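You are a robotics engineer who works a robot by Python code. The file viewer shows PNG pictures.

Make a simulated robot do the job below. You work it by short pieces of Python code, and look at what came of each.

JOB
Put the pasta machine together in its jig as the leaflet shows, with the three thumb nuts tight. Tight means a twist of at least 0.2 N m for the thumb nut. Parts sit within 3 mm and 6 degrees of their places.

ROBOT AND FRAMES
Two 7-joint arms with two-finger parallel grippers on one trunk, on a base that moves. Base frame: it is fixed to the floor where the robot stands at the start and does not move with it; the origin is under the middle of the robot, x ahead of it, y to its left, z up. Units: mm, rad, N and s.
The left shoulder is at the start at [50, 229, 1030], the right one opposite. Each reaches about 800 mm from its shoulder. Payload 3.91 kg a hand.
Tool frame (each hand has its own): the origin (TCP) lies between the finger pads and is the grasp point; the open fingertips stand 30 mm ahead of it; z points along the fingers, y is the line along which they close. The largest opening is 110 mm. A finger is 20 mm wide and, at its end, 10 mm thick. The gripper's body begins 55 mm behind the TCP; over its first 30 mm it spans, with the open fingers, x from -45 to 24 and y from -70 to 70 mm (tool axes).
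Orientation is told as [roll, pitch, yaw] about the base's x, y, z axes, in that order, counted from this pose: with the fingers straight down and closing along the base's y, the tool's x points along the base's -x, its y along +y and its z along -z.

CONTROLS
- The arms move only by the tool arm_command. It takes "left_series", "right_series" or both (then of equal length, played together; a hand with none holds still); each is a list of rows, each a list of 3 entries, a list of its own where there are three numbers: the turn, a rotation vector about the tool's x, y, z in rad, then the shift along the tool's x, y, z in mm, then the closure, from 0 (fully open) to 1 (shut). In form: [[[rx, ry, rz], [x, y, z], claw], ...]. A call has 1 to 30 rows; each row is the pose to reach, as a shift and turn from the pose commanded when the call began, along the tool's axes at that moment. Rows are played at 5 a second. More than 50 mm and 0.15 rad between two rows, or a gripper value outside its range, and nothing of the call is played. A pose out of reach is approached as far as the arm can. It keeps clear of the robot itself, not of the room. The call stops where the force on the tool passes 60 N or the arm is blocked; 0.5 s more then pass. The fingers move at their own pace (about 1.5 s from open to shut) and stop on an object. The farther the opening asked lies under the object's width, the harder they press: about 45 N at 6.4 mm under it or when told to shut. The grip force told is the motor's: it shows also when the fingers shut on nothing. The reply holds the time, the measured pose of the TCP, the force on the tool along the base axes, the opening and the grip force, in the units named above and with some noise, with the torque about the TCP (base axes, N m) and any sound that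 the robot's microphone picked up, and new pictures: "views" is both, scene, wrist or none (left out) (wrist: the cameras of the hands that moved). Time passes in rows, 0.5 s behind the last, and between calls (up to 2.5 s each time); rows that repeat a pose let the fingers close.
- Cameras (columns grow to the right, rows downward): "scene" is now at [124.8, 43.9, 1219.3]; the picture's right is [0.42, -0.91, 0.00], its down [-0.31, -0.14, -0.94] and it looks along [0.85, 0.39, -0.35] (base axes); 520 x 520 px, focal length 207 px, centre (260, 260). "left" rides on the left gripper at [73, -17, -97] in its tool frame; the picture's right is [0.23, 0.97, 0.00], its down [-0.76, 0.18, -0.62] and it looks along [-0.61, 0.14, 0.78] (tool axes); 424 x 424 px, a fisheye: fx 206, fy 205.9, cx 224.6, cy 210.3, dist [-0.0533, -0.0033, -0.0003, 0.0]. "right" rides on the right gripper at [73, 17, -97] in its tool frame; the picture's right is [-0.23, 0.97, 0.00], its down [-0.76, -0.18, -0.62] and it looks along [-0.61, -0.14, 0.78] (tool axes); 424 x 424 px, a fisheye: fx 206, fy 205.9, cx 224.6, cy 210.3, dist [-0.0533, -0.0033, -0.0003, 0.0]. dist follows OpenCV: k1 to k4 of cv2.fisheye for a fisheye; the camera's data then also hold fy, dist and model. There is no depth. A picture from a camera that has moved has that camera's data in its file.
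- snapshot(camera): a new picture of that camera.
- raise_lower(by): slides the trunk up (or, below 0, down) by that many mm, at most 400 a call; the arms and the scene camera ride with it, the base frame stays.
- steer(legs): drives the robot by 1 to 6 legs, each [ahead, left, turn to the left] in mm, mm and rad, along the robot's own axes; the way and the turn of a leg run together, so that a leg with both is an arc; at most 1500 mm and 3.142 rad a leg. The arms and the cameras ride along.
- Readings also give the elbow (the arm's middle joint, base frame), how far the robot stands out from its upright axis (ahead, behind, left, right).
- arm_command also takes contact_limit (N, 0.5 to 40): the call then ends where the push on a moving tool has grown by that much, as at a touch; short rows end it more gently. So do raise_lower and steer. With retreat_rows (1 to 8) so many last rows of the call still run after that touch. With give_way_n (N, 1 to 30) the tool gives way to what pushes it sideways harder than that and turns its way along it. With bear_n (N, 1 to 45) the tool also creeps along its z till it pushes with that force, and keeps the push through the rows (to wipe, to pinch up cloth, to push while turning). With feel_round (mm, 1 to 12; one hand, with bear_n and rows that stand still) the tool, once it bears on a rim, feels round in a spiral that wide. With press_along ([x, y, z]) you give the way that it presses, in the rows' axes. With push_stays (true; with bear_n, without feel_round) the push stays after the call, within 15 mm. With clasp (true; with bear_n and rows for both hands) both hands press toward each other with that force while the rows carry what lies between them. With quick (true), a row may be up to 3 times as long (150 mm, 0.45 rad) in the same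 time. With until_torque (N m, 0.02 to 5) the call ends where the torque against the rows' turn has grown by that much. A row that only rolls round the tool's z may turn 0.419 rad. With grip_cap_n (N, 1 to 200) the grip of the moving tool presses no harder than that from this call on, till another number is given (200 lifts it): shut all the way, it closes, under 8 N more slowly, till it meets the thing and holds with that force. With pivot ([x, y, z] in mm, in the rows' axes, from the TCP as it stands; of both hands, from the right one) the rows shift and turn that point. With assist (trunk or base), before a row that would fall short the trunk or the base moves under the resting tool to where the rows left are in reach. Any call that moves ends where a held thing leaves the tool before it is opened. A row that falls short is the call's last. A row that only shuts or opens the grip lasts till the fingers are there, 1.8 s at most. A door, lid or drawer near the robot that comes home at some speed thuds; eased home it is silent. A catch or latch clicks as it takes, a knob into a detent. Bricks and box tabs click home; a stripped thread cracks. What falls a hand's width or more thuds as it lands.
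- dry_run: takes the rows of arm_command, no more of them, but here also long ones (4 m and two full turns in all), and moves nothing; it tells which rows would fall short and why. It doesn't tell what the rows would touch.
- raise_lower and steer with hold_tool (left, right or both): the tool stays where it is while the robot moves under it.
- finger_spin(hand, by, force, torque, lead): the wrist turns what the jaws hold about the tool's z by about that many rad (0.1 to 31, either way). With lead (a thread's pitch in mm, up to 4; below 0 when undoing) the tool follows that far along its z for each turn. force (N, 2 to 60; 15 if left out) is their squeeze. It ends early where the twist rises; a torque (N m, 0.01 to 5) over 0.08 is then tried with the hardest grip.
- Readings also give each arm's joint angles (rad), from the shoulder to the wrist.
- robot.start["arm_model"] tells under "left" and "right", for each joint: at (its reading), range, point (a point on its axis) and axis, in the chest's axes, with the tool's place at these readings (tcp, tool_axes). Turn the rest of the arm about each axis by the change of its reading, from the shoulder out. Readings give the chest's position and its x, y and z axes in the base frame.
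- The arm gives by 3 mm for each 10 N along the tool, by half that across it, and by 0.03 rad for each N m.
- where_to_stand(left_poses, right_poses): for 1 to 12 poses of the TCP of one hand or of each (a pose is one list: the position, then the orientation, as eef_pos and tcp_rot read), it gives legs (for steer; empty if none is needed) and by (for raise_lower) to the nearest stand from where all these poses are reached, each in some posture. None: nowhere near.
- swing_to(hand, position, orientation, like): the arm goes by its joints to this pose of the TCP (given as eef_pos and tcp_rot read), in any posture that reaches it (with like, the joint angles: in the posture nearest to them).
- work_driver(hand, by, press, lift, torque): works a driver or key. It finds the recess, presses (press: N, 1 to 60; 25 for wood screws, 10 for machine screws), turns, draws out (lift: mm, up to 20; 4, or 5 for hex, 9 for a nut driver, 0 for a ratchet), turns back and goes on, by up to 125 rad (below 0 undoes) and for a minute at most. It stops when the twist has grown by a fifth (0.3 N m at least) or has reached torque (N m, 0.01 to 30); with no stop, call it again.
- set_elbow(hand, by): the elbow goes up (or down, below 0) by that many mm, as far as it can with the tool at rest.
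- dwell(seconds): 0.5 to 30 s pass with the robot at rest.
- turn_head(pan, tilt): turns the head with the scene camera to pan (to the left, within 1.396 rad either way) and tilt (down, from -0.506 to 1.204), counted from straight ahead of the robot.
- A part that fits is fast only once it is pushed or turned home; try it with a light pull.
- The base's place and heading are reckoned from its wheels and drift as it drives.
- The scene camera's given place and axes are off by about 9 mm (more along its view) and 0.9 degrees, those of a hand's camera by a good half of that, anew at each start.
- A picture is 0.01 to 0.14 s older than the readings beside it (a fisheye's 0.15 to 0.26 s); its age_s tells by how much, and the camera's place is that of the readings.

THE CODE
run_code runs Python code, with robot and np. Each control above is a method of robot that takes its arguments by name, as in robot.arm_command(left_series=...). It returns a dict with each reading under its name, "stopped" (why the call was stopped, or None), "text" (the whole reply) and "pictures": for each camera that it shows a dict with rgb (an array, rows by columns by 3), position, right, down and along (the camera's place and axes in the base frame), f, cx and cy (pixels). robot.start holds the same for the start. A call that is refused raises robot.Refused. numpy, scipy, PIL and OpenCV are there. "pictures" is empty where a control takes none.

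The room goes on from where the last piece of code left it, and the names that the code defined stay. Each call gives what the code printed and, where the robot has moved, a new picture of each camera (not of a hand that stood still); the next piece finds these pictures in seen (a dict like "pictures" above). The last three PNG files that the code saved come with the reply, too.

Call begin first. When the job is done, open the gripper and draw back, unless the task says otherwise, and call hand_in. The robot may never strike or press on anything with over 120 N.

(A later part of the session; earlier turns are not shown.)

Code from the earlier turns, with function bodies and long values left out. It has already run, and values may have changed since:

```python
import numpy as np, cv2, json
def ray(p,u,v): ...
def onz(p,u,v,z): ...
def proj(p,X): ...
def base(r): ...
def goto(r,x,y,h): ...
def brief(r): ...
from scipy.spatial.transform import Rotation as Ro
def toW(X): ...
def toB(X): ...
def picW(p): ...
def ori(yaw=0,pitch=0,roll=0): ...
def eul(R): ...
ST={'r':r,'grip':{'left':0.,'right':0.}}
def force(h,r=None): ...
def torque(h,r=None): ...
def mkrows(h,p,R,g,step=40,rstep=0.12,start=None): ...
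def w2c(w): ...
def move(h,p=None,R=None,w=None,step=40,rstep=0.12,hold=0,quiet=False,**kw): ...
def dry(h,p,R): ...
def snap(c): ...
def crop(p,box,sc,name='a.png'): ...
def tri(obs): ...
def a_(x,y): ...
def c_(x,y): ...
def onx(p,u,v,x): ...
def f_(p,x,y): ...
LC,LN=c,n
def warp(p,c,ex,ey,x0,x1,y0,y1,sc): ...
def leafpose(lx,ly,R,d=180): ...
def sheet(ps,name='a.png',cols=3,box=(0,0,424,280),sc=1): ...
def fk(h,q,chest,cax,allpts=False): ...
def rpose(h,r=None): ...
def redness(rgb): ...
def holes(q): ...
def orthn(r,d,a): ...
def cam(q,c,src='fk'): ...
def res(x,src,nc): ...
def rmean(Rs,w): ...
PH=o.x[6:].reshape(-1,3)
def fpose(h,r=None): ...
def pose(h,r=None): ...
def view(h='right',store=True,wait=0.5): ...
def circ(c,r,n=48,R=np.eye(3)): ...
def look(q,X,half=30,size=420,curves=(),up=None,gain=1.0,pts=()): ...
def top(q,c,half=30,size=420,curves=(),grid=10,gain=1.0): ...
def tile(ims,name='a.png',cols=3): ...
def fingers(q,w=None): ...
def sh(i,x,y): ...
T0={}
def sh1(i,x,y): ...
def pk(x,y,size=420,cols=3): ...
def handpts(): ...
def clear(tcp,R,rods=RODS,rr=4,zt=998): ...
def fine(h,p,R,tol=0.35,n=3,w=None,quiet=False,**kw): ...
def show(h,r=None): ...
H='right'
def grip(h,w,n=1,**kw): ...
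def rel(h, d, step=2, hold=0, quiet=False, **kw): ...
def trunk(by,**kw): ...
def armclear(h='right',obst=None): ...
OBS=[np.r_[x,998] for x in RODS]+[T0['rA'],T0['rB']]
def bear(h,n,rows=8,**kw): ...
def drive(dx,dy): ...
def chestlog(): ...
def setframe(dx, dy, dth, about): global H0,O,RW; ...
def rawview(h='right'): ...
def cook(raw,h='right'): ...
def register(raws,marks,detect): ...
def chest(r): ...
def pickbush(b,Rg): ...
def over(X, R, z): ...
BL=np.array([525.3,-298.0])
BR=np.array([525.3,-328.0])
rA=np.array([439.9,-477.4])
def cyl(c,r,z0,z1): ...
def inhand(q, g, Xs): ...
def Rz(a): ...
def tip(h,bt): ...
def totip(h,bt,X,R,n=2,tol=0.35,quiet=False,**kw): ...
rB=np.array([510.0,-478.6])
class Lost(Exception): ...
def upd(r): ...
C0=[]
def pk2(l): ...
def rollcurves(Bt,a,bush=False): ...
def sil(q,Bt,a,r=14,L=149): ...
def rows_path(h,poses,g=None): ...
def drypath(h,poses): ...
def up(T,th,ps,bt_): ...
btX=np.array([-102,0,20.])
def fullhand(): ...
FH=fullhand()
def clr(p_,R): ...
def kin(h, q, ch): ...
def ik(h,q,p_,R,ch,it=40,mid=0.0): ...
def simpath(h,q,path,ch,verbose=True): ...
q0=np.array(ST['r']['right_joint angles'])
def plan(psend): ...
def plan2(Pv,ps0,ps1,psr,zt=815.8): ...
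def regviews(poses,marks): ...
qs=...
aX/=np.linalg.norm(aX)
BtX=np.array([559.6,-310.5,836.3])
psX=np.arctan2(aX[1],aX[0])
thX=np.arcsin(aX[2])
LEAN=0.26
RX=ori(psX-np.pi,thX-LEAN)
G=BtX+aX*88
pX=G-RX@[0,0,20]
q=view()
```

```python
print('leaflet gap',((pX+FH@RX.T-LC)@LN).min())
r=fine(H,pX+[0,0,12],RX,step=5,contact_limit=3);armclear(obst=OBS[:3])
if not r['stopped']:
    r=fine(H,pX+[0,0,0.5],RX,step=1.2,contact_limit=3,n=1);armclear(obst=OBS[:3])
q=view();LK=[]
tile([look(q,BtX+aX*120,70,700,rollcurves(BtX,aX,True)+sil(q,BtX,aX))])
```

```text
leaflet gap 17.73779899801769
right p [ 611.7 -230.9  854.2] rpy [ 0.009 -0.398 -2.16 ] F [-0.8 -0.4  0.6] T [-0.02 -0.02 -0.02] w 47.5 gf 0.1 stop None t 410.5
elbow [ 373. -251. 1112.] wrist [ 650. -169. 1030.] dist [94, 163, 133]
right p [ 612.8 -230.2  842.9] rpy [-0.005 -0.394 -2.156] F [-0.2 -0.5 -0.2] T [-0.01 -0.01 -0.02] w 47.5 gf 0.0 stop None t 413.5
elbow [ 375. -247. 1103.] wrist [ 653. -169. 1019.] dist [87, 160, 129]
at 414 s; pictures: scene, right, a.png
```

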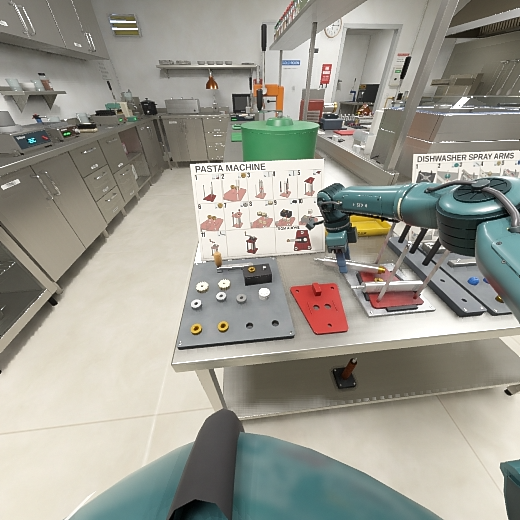

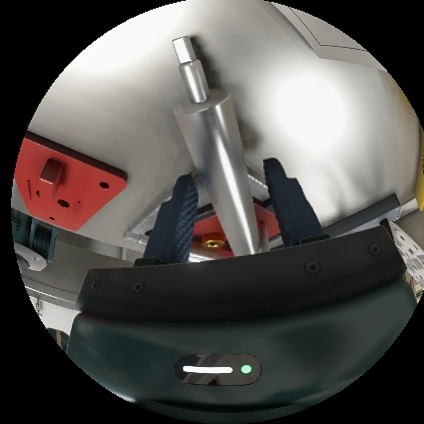

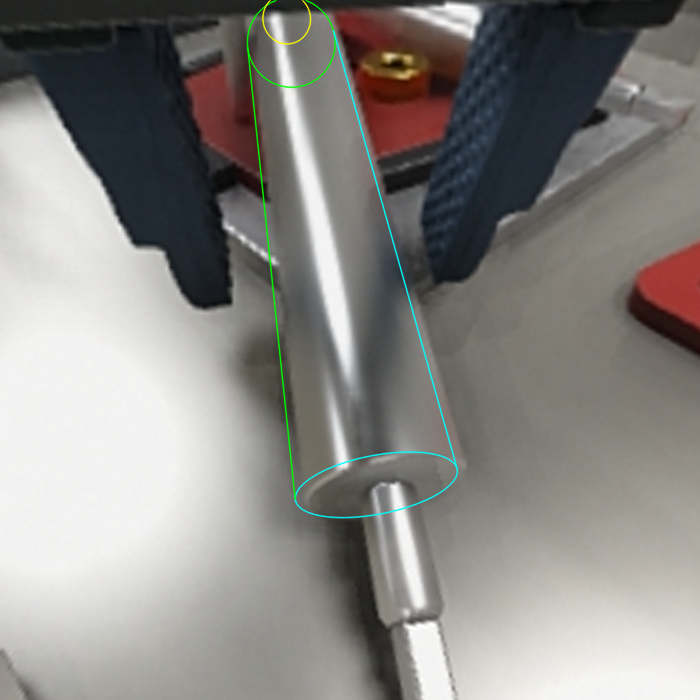

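```python
rel(H,[-0.9,0.3,-0.5],quiet=True)
grip(H,0,3,grip_cap_n=200)
gX=pose(H)
rel(H,[-2.5,1.7,8],step=1.5,contact_limit=10)
rel(H,[-6,10,30],step=4,contact_limit=8)
q=view();LK=[]
cv=inhand(q,gX,rollcurves(BtX,aX,True));B_,T_=inhand(q,gX,[BtX,BtX+aX])
tile([look(q,B_+(T_-B_)*120,70,700,cv+sil(q,B_,T_-B_))])
S=snap('scene');crop(S,(290,200,440,320),7,'b.png')
```

```text
right p [ 611.9 -230.6  842.1] rpy [-0.003 -0.393 -2.159] F [-0.5  0.   0.6] T [-0.02  0.03  0.01] w 27.0 gf 45.0 stop None t 415.8
right p [ 609.6 -228.6  848.4] rpy [-0.003 -0.39  -2.157] F [ 0.2 -0.7 -4.4] T [ 0.07 -0.04 -0.02] w 27.0 gf 44.9 stop None t 417.4
right p [ 603.7 -219.7  880.5] rpy [-0.002 -0.391 -2.159] F [ 0.7 -0.3 -3.9] T [ 0.07 -0.06 -0.01] w 27.0 gf 45.1 stop None t 419.6
at 420 s; pictures: scene, right, a.png, b.png
```

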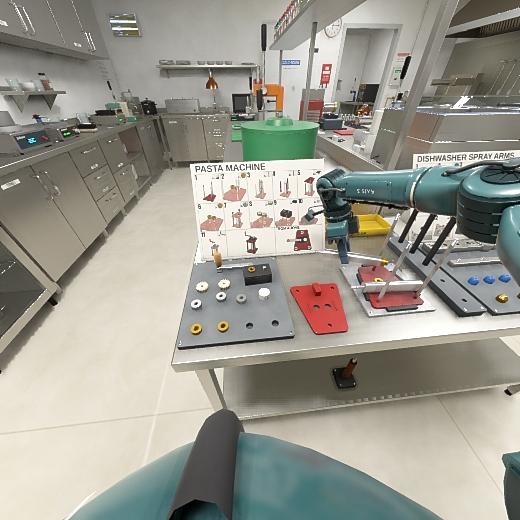

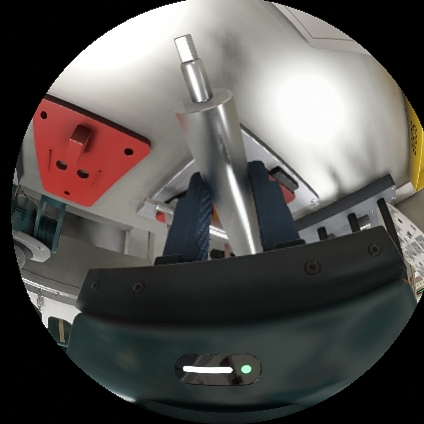

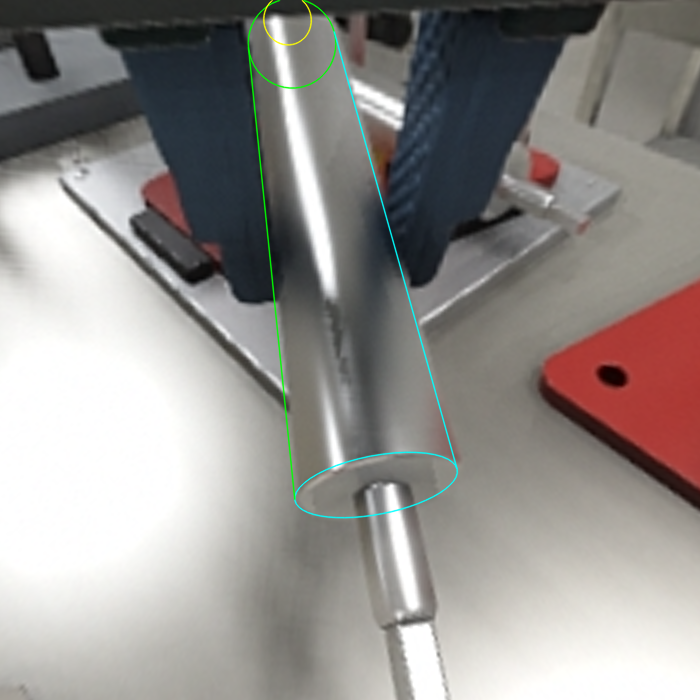

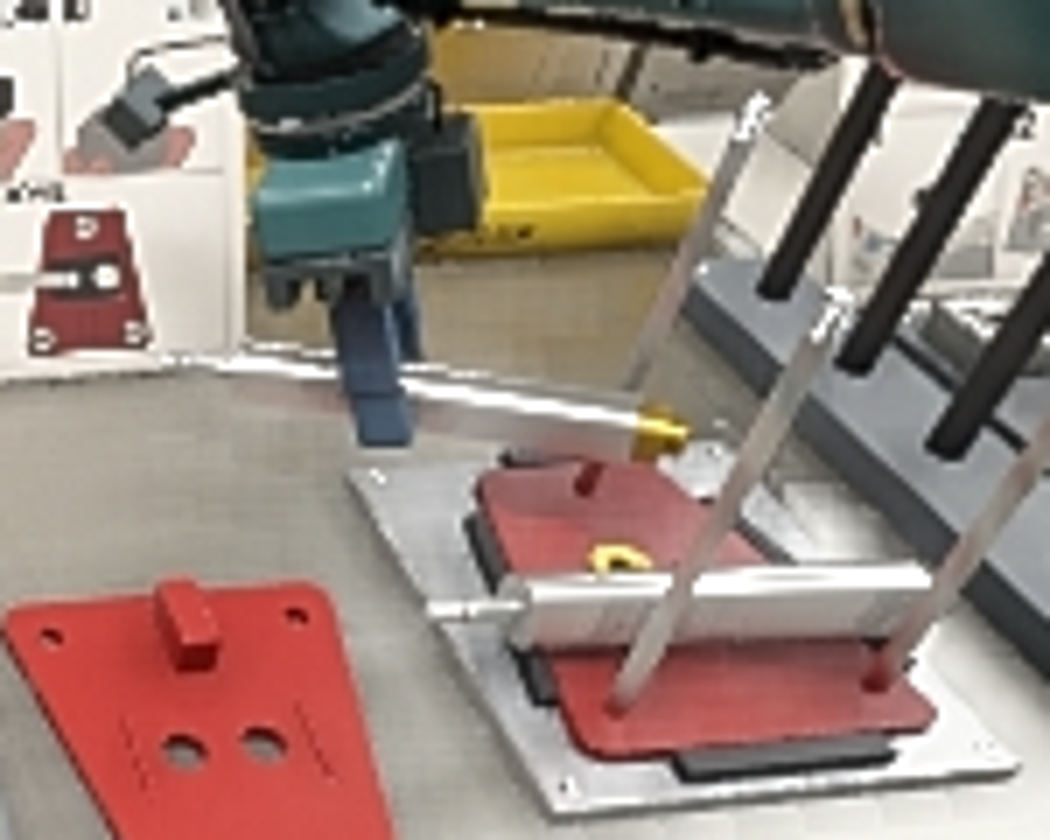

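```python
at=gX[1].T@aX;Btt=gX[1].T@(BtX-gX[0]);print(at,Btt);at[1]=0;Btt[1]=0;at/=np.linalg.norm(at)
LE=np.arctan2(-at[2],at[0]);print(LE, ori(0,0.3-LE)@at, np.sin(0.3))
def rp(T,th,ps,off=17):
    R=ori(ps-np.pi,th-LE);return np.asarray(T,float)-R@(Btt-off*at),R
def runpath(h,poses,step=10,rstep=0.04,**kw):
    # dense rows through the poses, from the measured pose
    cur=pose(h);dense=[]
    for p_,R in poses:
        rv=Ro.from_matrix(cur[1].T@R).as_rotvec();n=max(1,int(np.ceil(max(np.linalg.norm(p_-cur[0])/step,np.linalg.norm(rv)/rstep))))
        dense+=[(cur[0]+(p_-cur[0])*i/n,cur[1]@Ro.from_rotvec(rv*i/n).as_matrix()) for i in range(1,n+1)];cur=(np.asarray(p_,float),R)
    for i in range(0,len(dense),30):
        r=upd(robot.arm_command(**{h+'_series':rows_path(h,dense[i:i+30])},**kw))
        if r['stopped'] or 'out of reach' in r['text']:break
    show(h);return r
Pv=np.array([468,15.]);ZY=815.8
pre=[rp([545,-220,925],-0.14,1.3),rp([500,-100,920],-0.12,1.4),rp([*Pv,890],-0.1,1.4),rp([*Pv,850],0.0,1.4)]
upp=[rp([*Pv,ZY+zz],th,ps) for th,ps,zz in [(0.1,1.4,17),(0.2,1.4,13),(0.35,1.4,10),(0.6,1.35,9),(0.85,1.3,8),(1.1,1.25,6.5),(1.35,1.2,4.5),(1.571,1.2,3)]]
print(drypath(H,pre+upp));print([clr(*x) for x in pre+upp])
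simpath(H,ST['r']['right_joint angles'],pre+upp,toW(ST['r']['chest position']))
```

```text
[ 0.96793858 -0.00200468 -0.251179  ] [-86.04954799   0.93317636  41.93209404]
0.25389863054231565 [-0.95533649  0.          0.29552021] 0.29552020666133955
every row is in reach
[(array([154., 247., 170.]), 897), (array([251., 351., 296.]), 894), (array([359., 459., 415.]), 866), (array([351., 451., 408.]), 837), (array([342., 442., 399.]), 832), (array([333., 433., 391.]), 839), (array([313., 414., 373.]), 851), (array([275., 376., 338.]), 871), (array([237., 338., 297.]), 889), (array([175., 275., 261.]), 902), (array([ 88., 184., 199.]), 910), (array([ 60., 153., 178.]), 899)]
[ 575. -112.  928.] [ 1.89  0.34 -2.07  1.24 -1.34  1.67 -0.52] 0.0 el [ 370. -231. 1168.]
[519.  11. 926.] [ 1.9   0.15 -1.99  1.37 -1.28  1.66 -0.3 ] 0.0 el [ 380. -171. 1175.]
[487. 126. 898.] [ 1.81 -0.15 -1.95  1.17 -1.24  1.65 -0.17] 0.0 el [ 382.  -77. 1148.]
[487. 124. 869.] [ 1.77 -0.09 -1.95  1.26 -1.28  1.52 -0.14] 0.0 el [ 388.  -97. 1137.]
[486. 122. 863.] [ 1.76 -0.01 -1.94  1.35 -1.31  1.42 -0.12] 0.0 el [ 390. -120. 1135.]
[486. 118. 869.] [ 1.77  0.07 -1.91  1.44 -1.32  1.34 -0.1 ] 0.0 el [ 391. -145. 1139.]
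[485. 111. 882.] [ 1.78  0.19 -1.87  1.56 -1.35  1.22 -0.09] 0.0 el [ 387. -184. 1141.]
[486.  94. 903.] [ 1.77  0.41 -1.82  1.74 -1.39  1.03 -0.06] 0.0 el [ 373. -248. 1137.]
[484.  72. 920.] [ 1.73  0.62 -1.78  1.9  -1.45  0.82 -0.05] 0.0 el [ 346. -308. 1121.]
[479.  47. 930.] [ 1.65  0.83 -1.76  2.04 -1.52  0.59 -0.08] 0.0 el [ 308. -359. 1097.]
[470.  20. 933.] [ 1.52  1.02 -1.74  2.13 -1.51  0.32 -0.22] 0.0 el [ 265. -396. 1070.]
[461.  -3. 930.] [ 1.03  1.13 -1.32  2.14 -1.04  0.26 -0.89] 0.0 el [ 217. -414. 1009.]
at 420 s; pictures: scene
```

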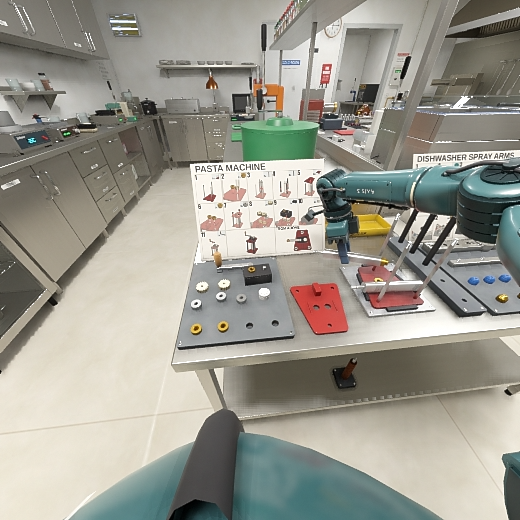

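```python
r=runpath(H,[(pose(H)[0]+[-5,10,35],pose(H)[1])]+pre[:3],step=10,contact_limit=8);armclear(obst=OBS[:3])
if not r['stopped']:
    r=runpath(H,pre[3:]+upp[:2],step=4,rstep=0.03,contact_limit=4);armclear(obst=OBS[:3])
upd(robot.turn_head(pan=0,tilt=0.75))
S=snap('scene');crop(S,(170,200,350,350),6,'b.png');print(tip(H,Btt-17*at))
```

```text
right p [486.9 125.2 898.1] rpy [ 0.002 -0.355 -1.738] F [-0.5  0.3 -3.6] T [ 0.12 -0.04  0.  ] w 27.0 gf 45.4 stop None t 436.9
elbow [ 379.  -76. 1151.] wrist [ 497.  191. 1077.] dist [256, 337, 346]
right p [487.3 117.7 869.9] rpy [-0.005 -0.055 -1.743] F [-0.5  0.9 -3.4] T [ 0.07 -0.03 -0.01] w 27.0 gf 44.9 stop None t 440.6
elbow [ 389. -144. 1140.] wrist [ 489.  128. 1060.] dist [200, 272, 292]
[469.41818189  14.99255061 828.9257643 ]
at 442 s; pictures: scene, right, b.png
```

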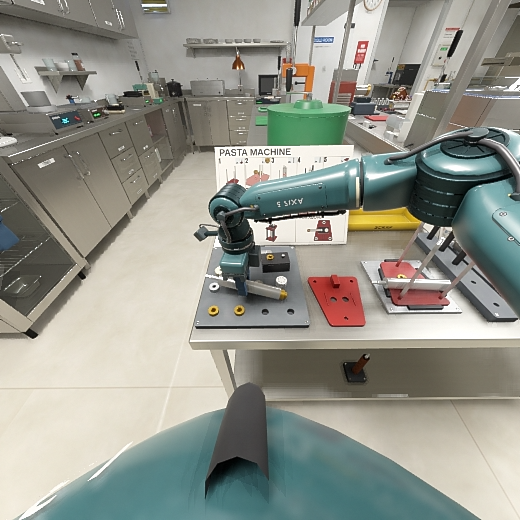

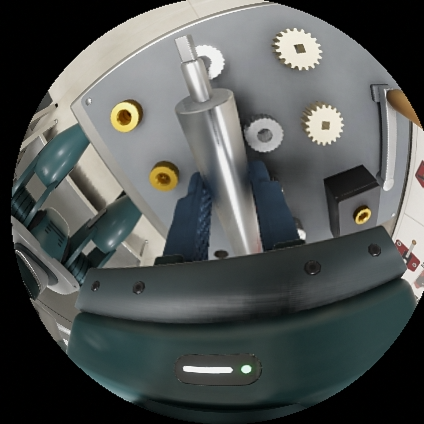

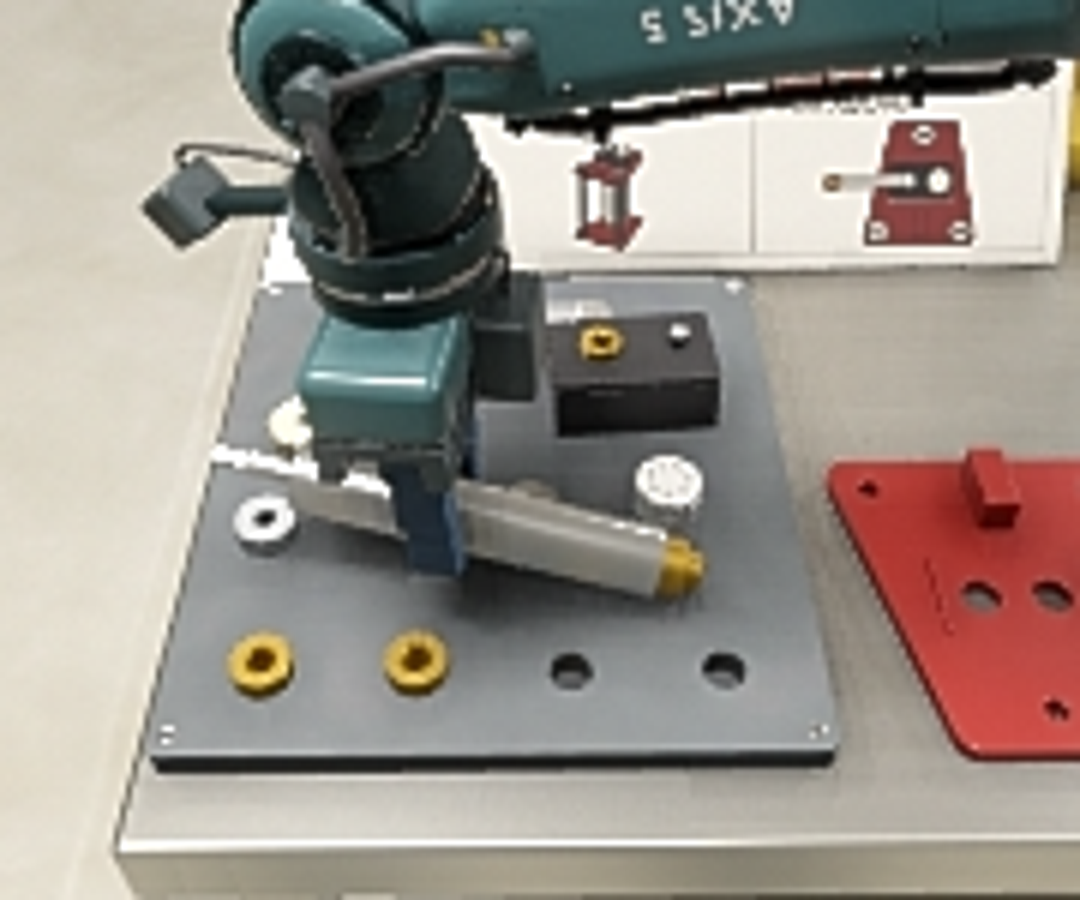

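```python
r=runpath(H,upp[2:5],step=4,rstep=0.04,contact_limit=5);armclear(obst=OBS[:3])
S=snap('scene');crop(S,(170,200,350,350),6,'b.png');print(tip(H,Btt-17*at))
```

```text
right p [482.5  70.6 919.6] rpy [ 0.001  0.592 -1.844] F [ 0.  -0.1 -2.1] T [-0.09  0.03  0.02] w 27.0 gf 45.2 stop None t 445.8
elbow [ 343. -308. 1123.] wrist [ 453.  -31. 1078.] dist [146, 182, 247]
[466.49287204  13.58206428 824.01643968]
at 446 s; pictures: scene, right, b.png
```

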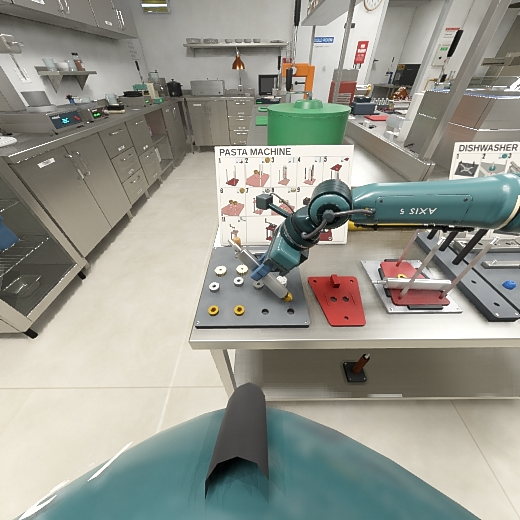

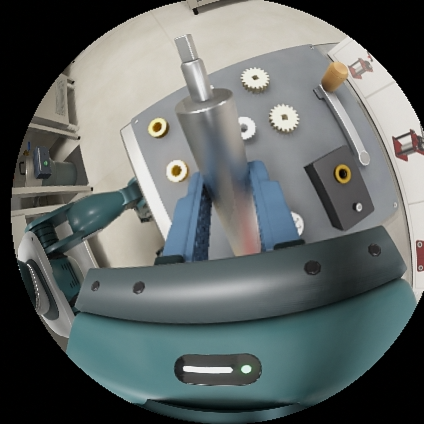

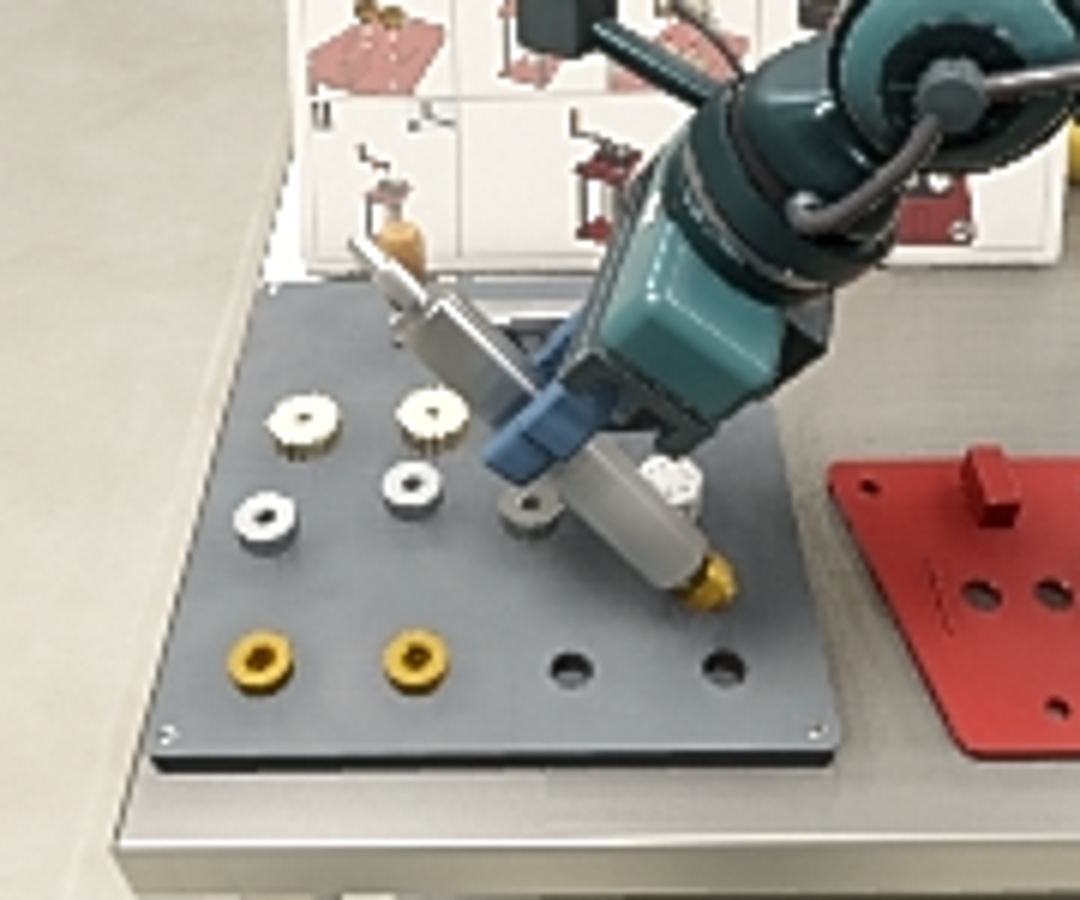

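```python
r=runpath(H,upp[5:7],step=4,rstep=0.04,contact_limit=6);armclear(obst=OBS[:3])
if not r['stopped']: r=runpath(H,upp[7:],step=4,rstep=0.03,contact_limit=6);armclear(obst=OBS[:3])
print(tip(H,Btt-17*at),pose(H)[1]@at,ST['r']['right_joint angles'])
S=snap('scene');crop(S,(220,200,400,350),6,'b.png')
```

```text
right p [470.8  19.2 931.8] rpy [ 0.003  1.105 -1.935] F [ 0.1 -0.6 -3.3] T [-0.07  0.   -0.01] w 26.9 gf 45.1 stop None t 449.1
elbow [ 262. -396. 1069.] wrist [ 409. -139. 1018.] dist [115, 166, 236]
right p [461.2  -0.9 930. ] rpy [-0.011  1.312 -1.952] F [ 0.8 -0.9 -2.8] T [-0.06  0.01  0.  ] w 26.9 gf 44.8 stop None t 451.0
elbow [ 219. -414. 1016.] wrist [ 394. -172.  979.] dist [111, 169, 233]
[467.59843514  16.39058135 819.09534818] [0.00428486 0.00325089 0.99998554] [1.108, 1.121, -1.401, 2.14, -1.014, 0.244, -0.89]
at 451 s; pictures: scene, right, b.png
```

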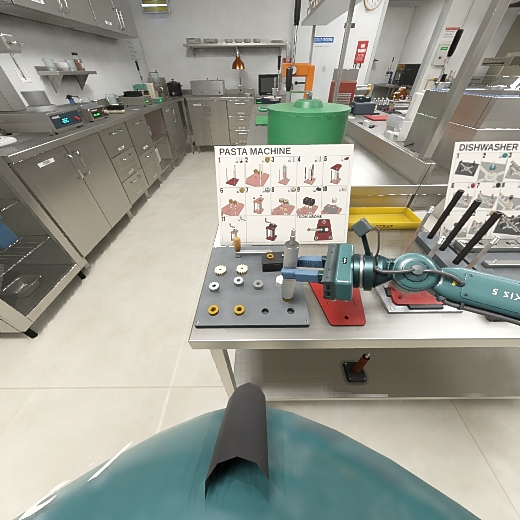

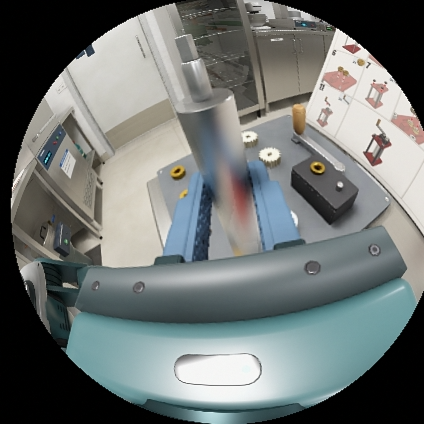

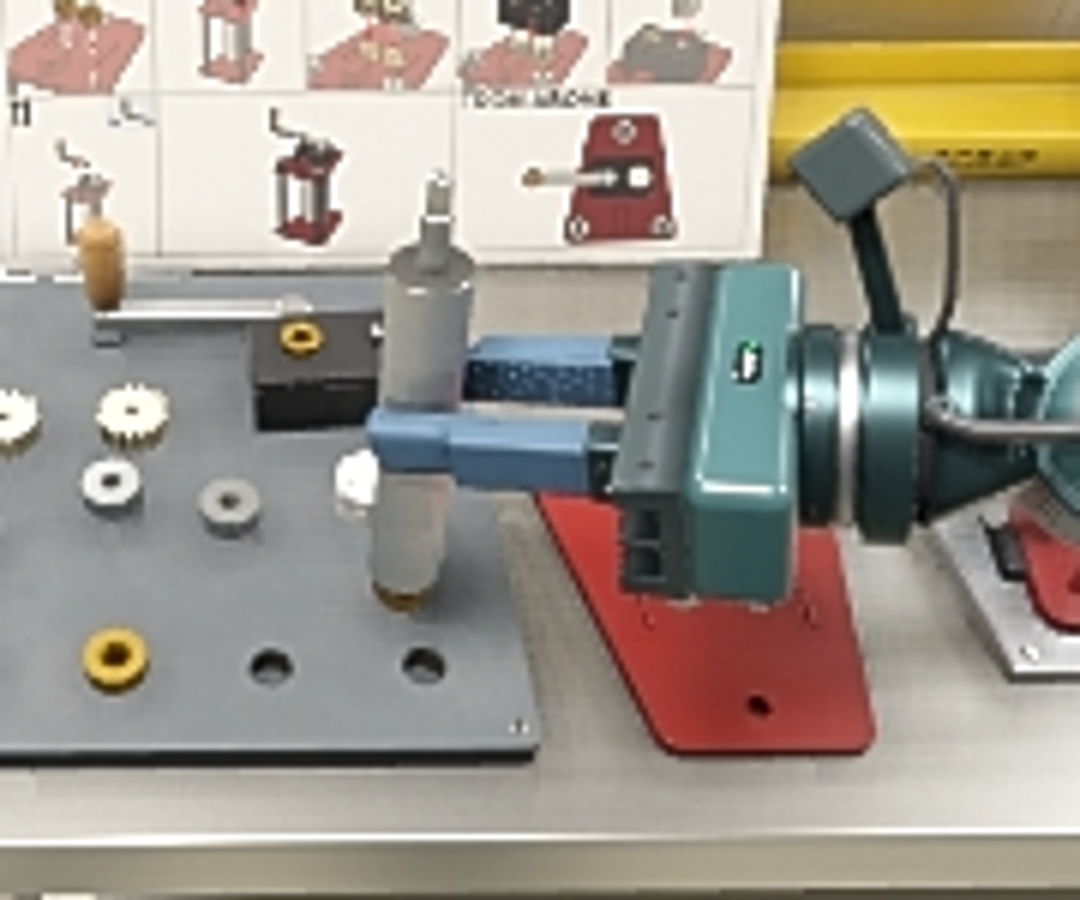

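```python
tipX=tip(H,Btt-17*at)
rel(H,[0,0,22],step=1.5,contact_limit=5)
rel(H,[0,0,25],step=5)
r=runpath(H,[rp([440,-60,875],np.pi/2,1.1)],step=8)
armclear(obst=OBS[:3])
S=snap('scene');LK=[]
ims=[look(S,[455,30,820],60,700,[circ([434.7,7.8,815.8],8.3),circ([435.4,67.7,815.8],8.3),circ([*tipX[:2],832.8],12),circ([518.5,22.4,831],12)])]
tile(ims)
```

```text
right p [460.9  -0.9 952.4] rpy [-0.012  1.312 -1.953] F [-0.9  0.7 -2.4] T [-0.03  0.01 -0.01] w 26.9 gf 45.0 stop None t 454.4
right p [460.6  -2.2 977.2] rpy [-0.013  1.312 -1.955] F [ 0.2  0.5 -2.5] T [-0.09  0.02  0.03] w 26.9 gf 44.9 stop None t 456.2
right p [429.4 -75.8 986.6] rpy [ 0.033  1.32  -2.011] F [ 0.5  0.5 -3.7] T [-0.06 -0.    0.  ] w 26.9 gf 44.8 stop None t 458.7
elbow [ 131. -449. 1062.] wrist [ 345. -240. 1034.] dist [128, 176, 248]
at 459 s; pictures: scene, right, a.png
```

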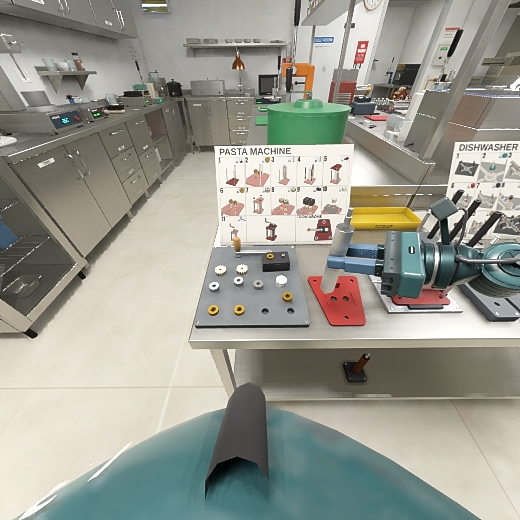

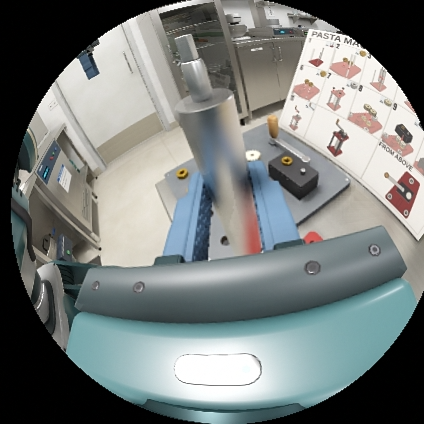

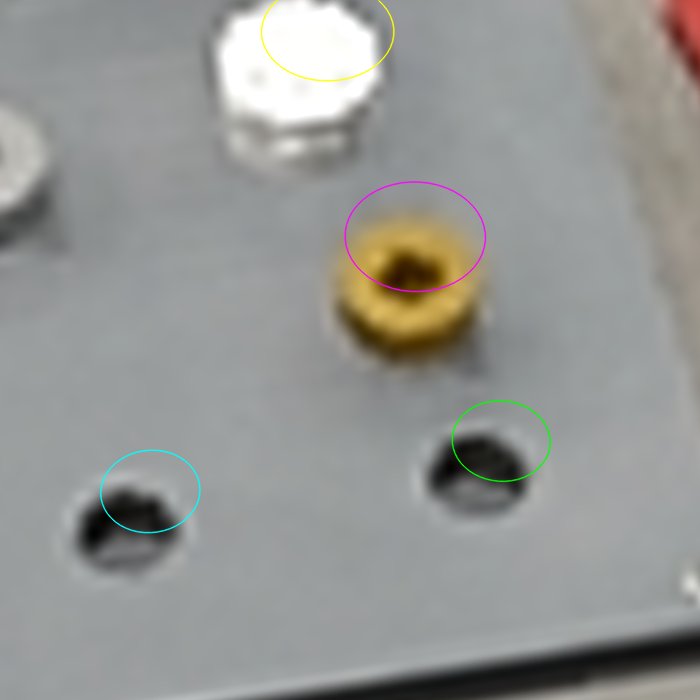

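```python
q=view();LK=[]
def ov(q,Btt,at):
    B_=q['tcp']+q['R']@Btt;a_=q['R']@at
    u=np.cross(a_,q['R'][:,1]);Rr=np.array([u,np.cross(a_,u),a_]).T
    return [circ(B_+a_*149,14,R=Rr),circ(B_+a_*169,5,R=Rr),circ(B_+a_*183,3.5,R=Rr)]+sil(q,B_,a_)+sil(q,B_+a_*149,a_,5,20)
def tilt(Btt,at,d,about=88):
    Rr=Ro.from_euler('y',d).as_matrix();G_=Btt+at*about;a2=Rr@at;return G_-a2*about,a2
ims=[]
for d in (0,-0.031):
    B2,a2=tilt(Btt,at,d);print(d,q['R']@(B2-17*a2-(Btt-17*at)))
    ims.append(look(q,q['tcp']+q['R']@(Btt+at*120),85,640,ov(q,B2,a2),up=q['R'][:,0]))
tile(ims)
```

```text
0 [0. 0. 0.]
-0.031 [-1.47751788 -2.89995275  0.03730272]
at 459 s; pictures: scene, a.png
```

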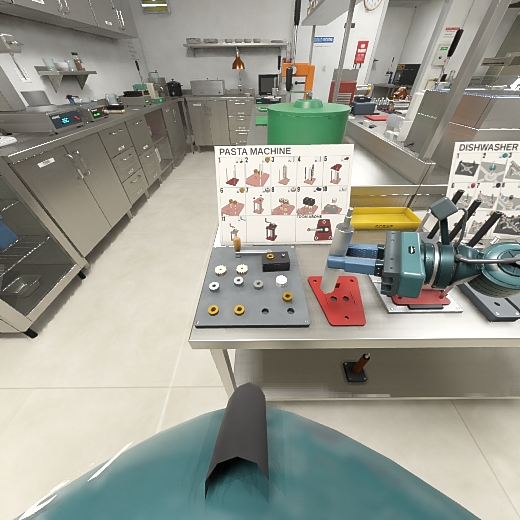

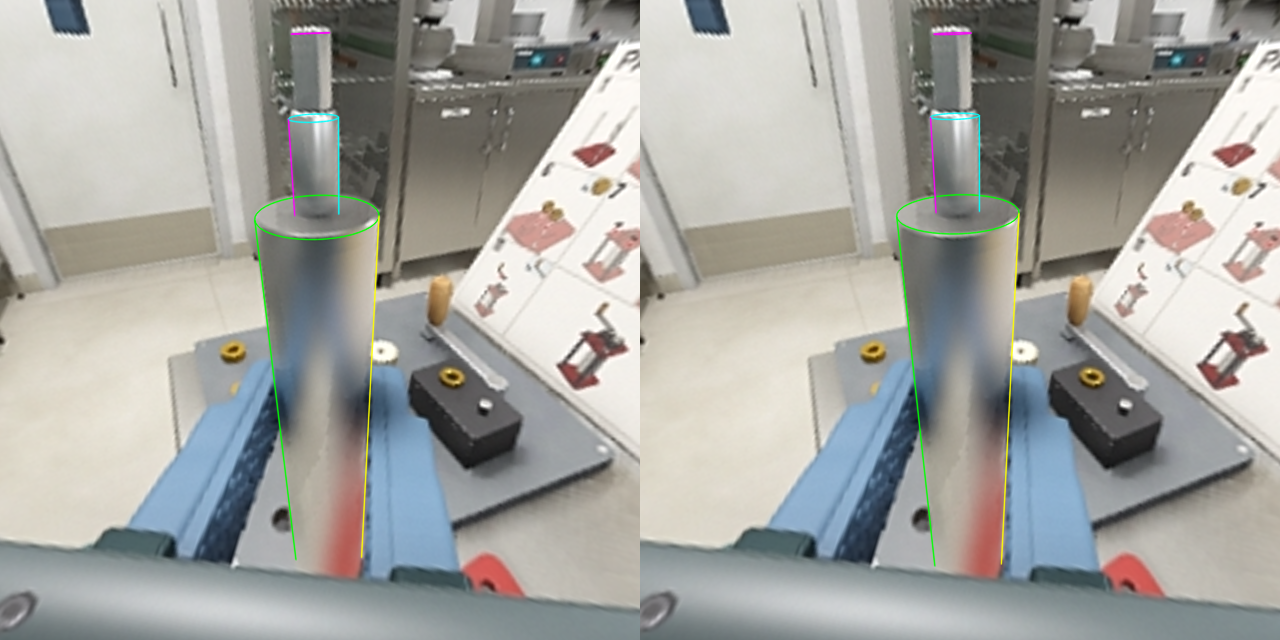

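```python
Btt,at=tilt(Btt,at,-0.027);LE=np.arctan2(-at[2],at[0])
V90=np.pi/2
path=[rp([410,-110,860],V90,1.0,15),rp([405,-220,850],V90,0.8,15),rp([405,-340,850],V90,0.6,15),rp([415,-440,850],V90,0.45,15),rp([450,-478,850],V90,0.4,15),rp([*rB,850],V90,0.4,15)]
print(drypath(H,path+[rp([*rB,806],V90,0.4,15)]));print([clr(*x) for x in path])
simpath(H,ST['r']['right_joint angles'],path,toW(ST['r']['chest position']))
```

```text
every row is in reach
[(array([ 67., 134., 190.]), 936), (array([ 38.,  80., 161.]), 926), (array([ 77.,  29., 150.]), 926), (array([150.,  64., 187.]), 926), (array([180.,  80., 181.]), 926), (array([185.,  89., 146.]), 926)]
[ 400. -126.  968.] [ 1.    1.7  -1.33  2.37 -0.05  0.29 -1.78] 0.0 el [  68. -453. 1097.]
[ 392. -234.  958.] [ 1.09  1.95 -1.53  2.26  0.21  0.48 -2.06] 0.0 el [  -1. -439. 1126.]
[ 389. -351.  958.] [ 1.11  2.06 -1.59  2.03  0.27  0.64 -2.06] 0.0 el [ -30. -427. 1137.]
[ 398. -448.  958.] [ 1.11  2.02 -1.59  1.76  0.3   0.74 -2.01] 0.0 el [ -21. -431. 1132.]
[ 432. -485.  958.] [ 1.09  1.9  -1.54  1.58  0.29  0.74 -1.95] 0.0 el [  11. -443. 1120.]
[ 492. -486.  958.] [ 1.05  1.74 -1.42  1.44  0.19  0.69 -1.84] 0.0 el [  58. -452. 1099.]
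at 459 s; pictures: scene
```

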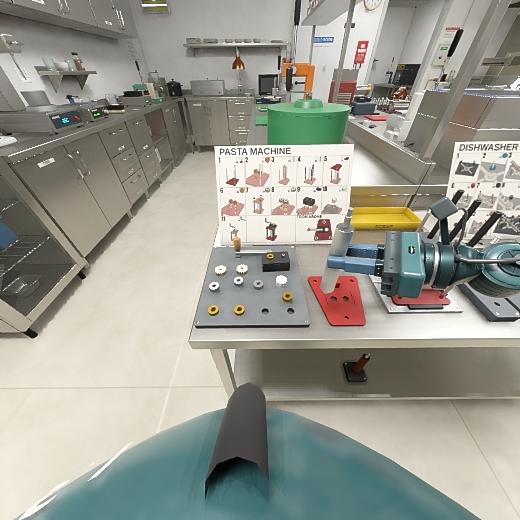

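```python
LK=[];ims=[look(q_,[475,-478,823],60,420,[circ([*rA,823],5.5),circ([*rB,823],5.5)]) for q_ in (qs[4],qs[5],C0[3])]
tile(ims)
r=runpath(H,path,step=9,contact_limit=6);armclear(obst=OBS[:3])
upd(robot.turn_head(pan=-0.5,tilt=0.6))
```

```text
right p [ 492.7 -486.5  959.5] rpy [ 0.005  1.342 -2.731] F [ 0.6  0.2 -2.9] T [-0.04  0.04  0.04] w 26.9 gf 44.8 stop None t 479.9
elbow [  56. -452. 1093.] wrist [ 322. -559. 1003.] dist [330, 243, 356]
at 481 s; pictures: scene, right, a.png
```

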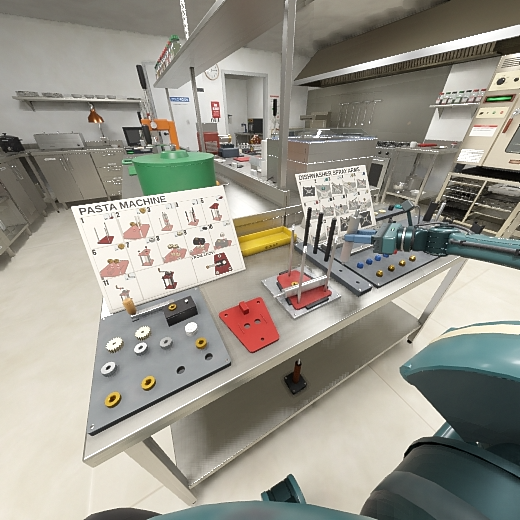

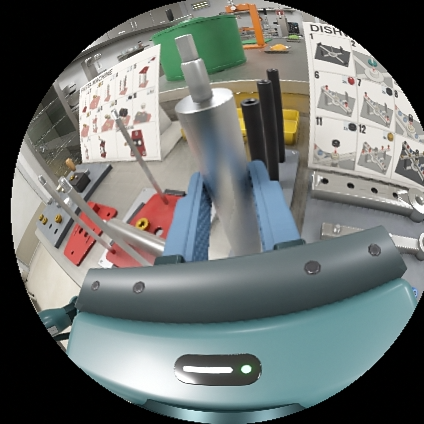

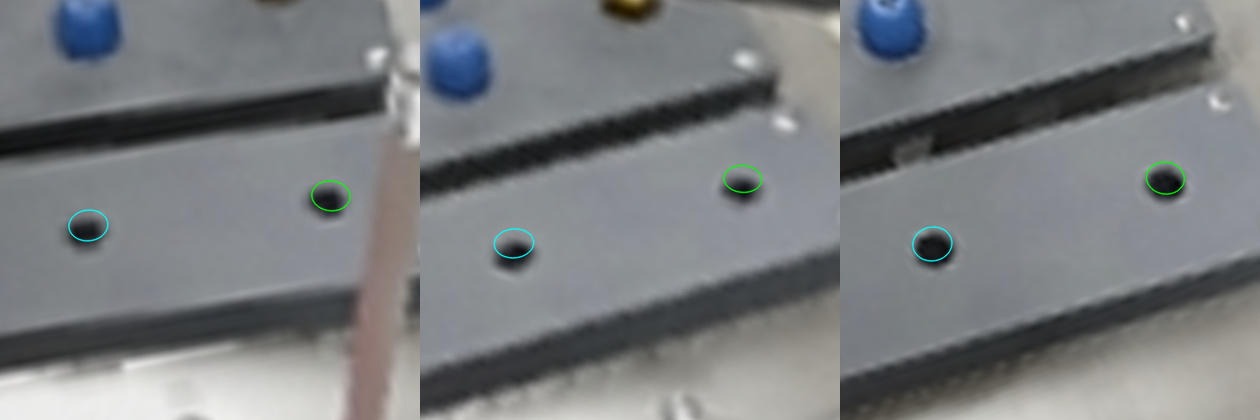

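```python
stub=Btt-15*at
Rk=rp([0,0,0],V90,0.4)[1]
totip(H,stub,[510.0,-478.0,828],Rk,step=4,contact_limit=4)
r=rel(H,[0,0,-23],step=0.8,contact_limit=4);print(tip(H,stub))
```

```text
right p [ 491.8 -485.3  935.4] rpy [ 0.005  1.34  -2.739] F [ 0.8  0.  -3.3] T [ 0.    0.05 -0.01] w 26.9 gf 44.8 stop None t 484.1
   tip [ 509.17 -478.22  827.02]
right p [ 492.9 -486.   913.9] rpy [ 0.006  1.343 -2.74 ] F [ 0.8  0.7 -1.1] T [ 0.   -0.01  0.02] w 26.9 gf 45.5 stop None t 490.1
[ 510.52024932 -478.78056002  805.54389515]
at 490 s; pictures: scene, right
```

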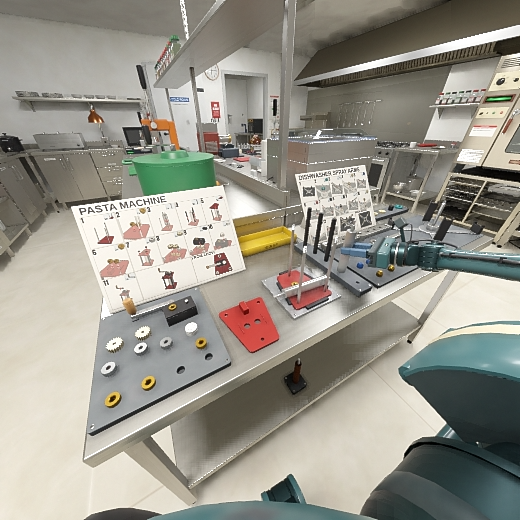

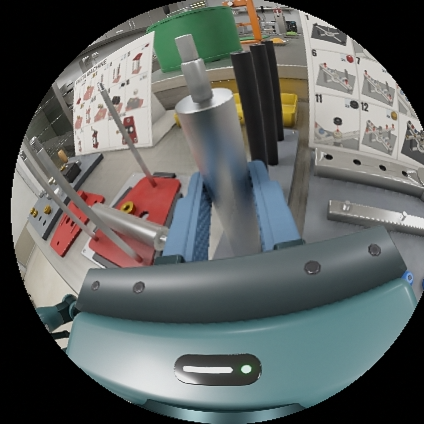

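```python
r=rel(H,[0,0,-3],step=0.5,contact_limit=3);print(tip(H,stub))
grip(H,50,3)
p_,R_=pose(H);back=-np.array([np.cos(0.4),np.sin(0.4),0])
rel(H,back*70,step=6,contact_limit=4)
q=view();LK=[];tile([look(q,[*rB,930],90,600,cyl(rB,14,822,971)+cyl(rB,5,971,1004))])
```

```text
right p [ 493.1 -485.2  914.1] rpy [ 0.003  1.343 -2.74 ] F [ 0.4 -0.3 -0.2] T [0.01 0.   0.  ] w 26.9 gf 45.1 stop stopped in row 4 (right hand): the force on the tool changed by as much as was asked; the commanded pose now lies on the row's line, as far along as the tool got t 491.4
    ["stopped in row 4 (right hand): the force on the tool changed by as much as was asked; the commanded pose now lies on the row's line, as far along as the tool got"]
[ 510.66520538 -477.90770481  805.72944266]
right p [ 493.  -485.2  914. ] rpy [ 0.003  1.343 -2.741] F [0.3 0.5 0.8] T [ 0.01  0.   -0.03] w 49.8 gf 0.0 stop None t 492.6
right p [ 427.5 -512.6  913.5] rpy [ 0.005  1.343 -2.74 ] F [ 0.5 -0.6  0.8] T [0. 0. 0.] w 49.8 gf 0.0 stop None t 495.8
at 496 s; pictures: scene, right, a.png
```

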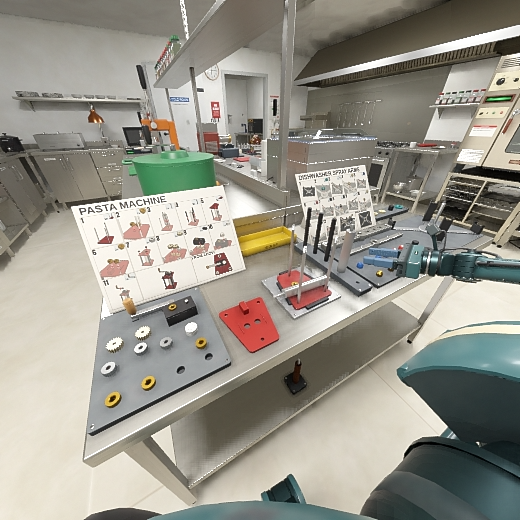

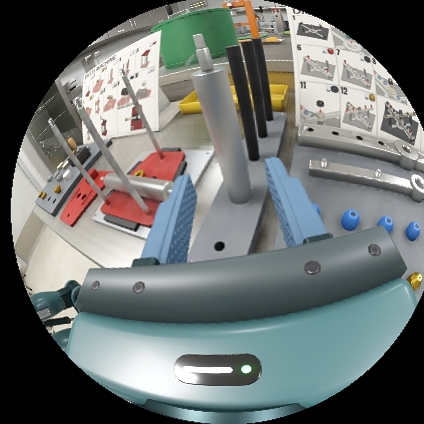

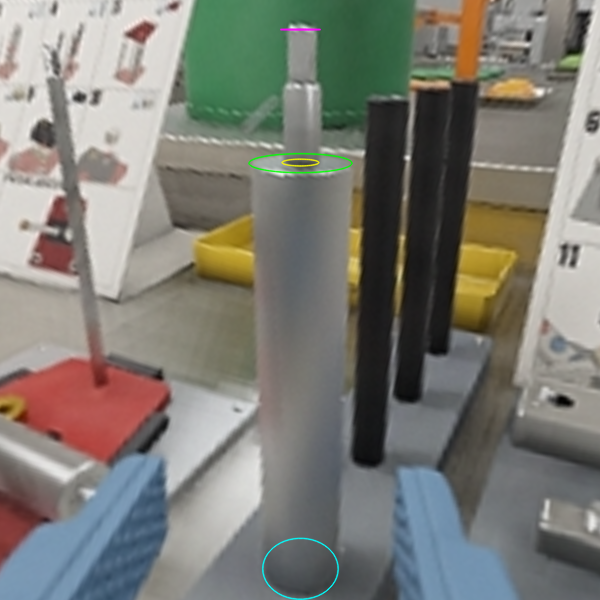

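```python
rel(H,back*30+[0,0,60],step=15,quiet=True)
aY=T0['Ysh']-T0['Yb'];aY[2]=0;aY/=np.linalg.norm(aY);BtY=np.array([493.4,-390.9,833.5]);psY=np.arctan2(aY[1],aY[0])
RY=ori(psY-np.pi,0)
path=[(np.array([390,-480,1070.]),ori(0.5-np.pi,1.1)),(np.array([420,-400,1080.]),ori(1.0-np.pi,0.55)),(np.array([498,-325,1060.]),RY)]
print(drypath(H,path))
runpath(H,path,step=25,rstep=0.1);armclear(obst=OBS);print(ST['r']['right_joint angles'])
D0=[view()]
move(H,[498,-385,1050],RY,w=110,quiet=True);D0.append(view())
move(H,[470,-330,1050],ori(-2.8,0),rstep=0.145,quiet=True);D0.append(view())
move(H,[540,-310,1050],ori(-0.3,0),rstep=0.145,quiet=True);D0.append(view())
LK=[];tile([look(q_,BtY+aY*85,110,640,rollcurves(BtY,aY)+sil(q_,BtY,aY)+[circ(np.r_[BL,827.7],12)]) for q_ in D0],cols=2)
```

```text
every row is in reach
right p [ 498.6 -324.9 1057.5] rpy [-0.005 -0.005 -1.644] F [-0.7 -0.6 -0.3] T [0.03 0.01 0.02] w 49.8 gf 0.1 stop None t 502.4
elbow [ 201. -351. 1279.] wrist [ 499. -324. 1248.] dist [260, 255, 263, 293, 289]
[-0.459, 2.389, 0.318, 1.449, -0.82, 1.428, -1.358]
at 511 s; pictures: scene, right, a.png
```

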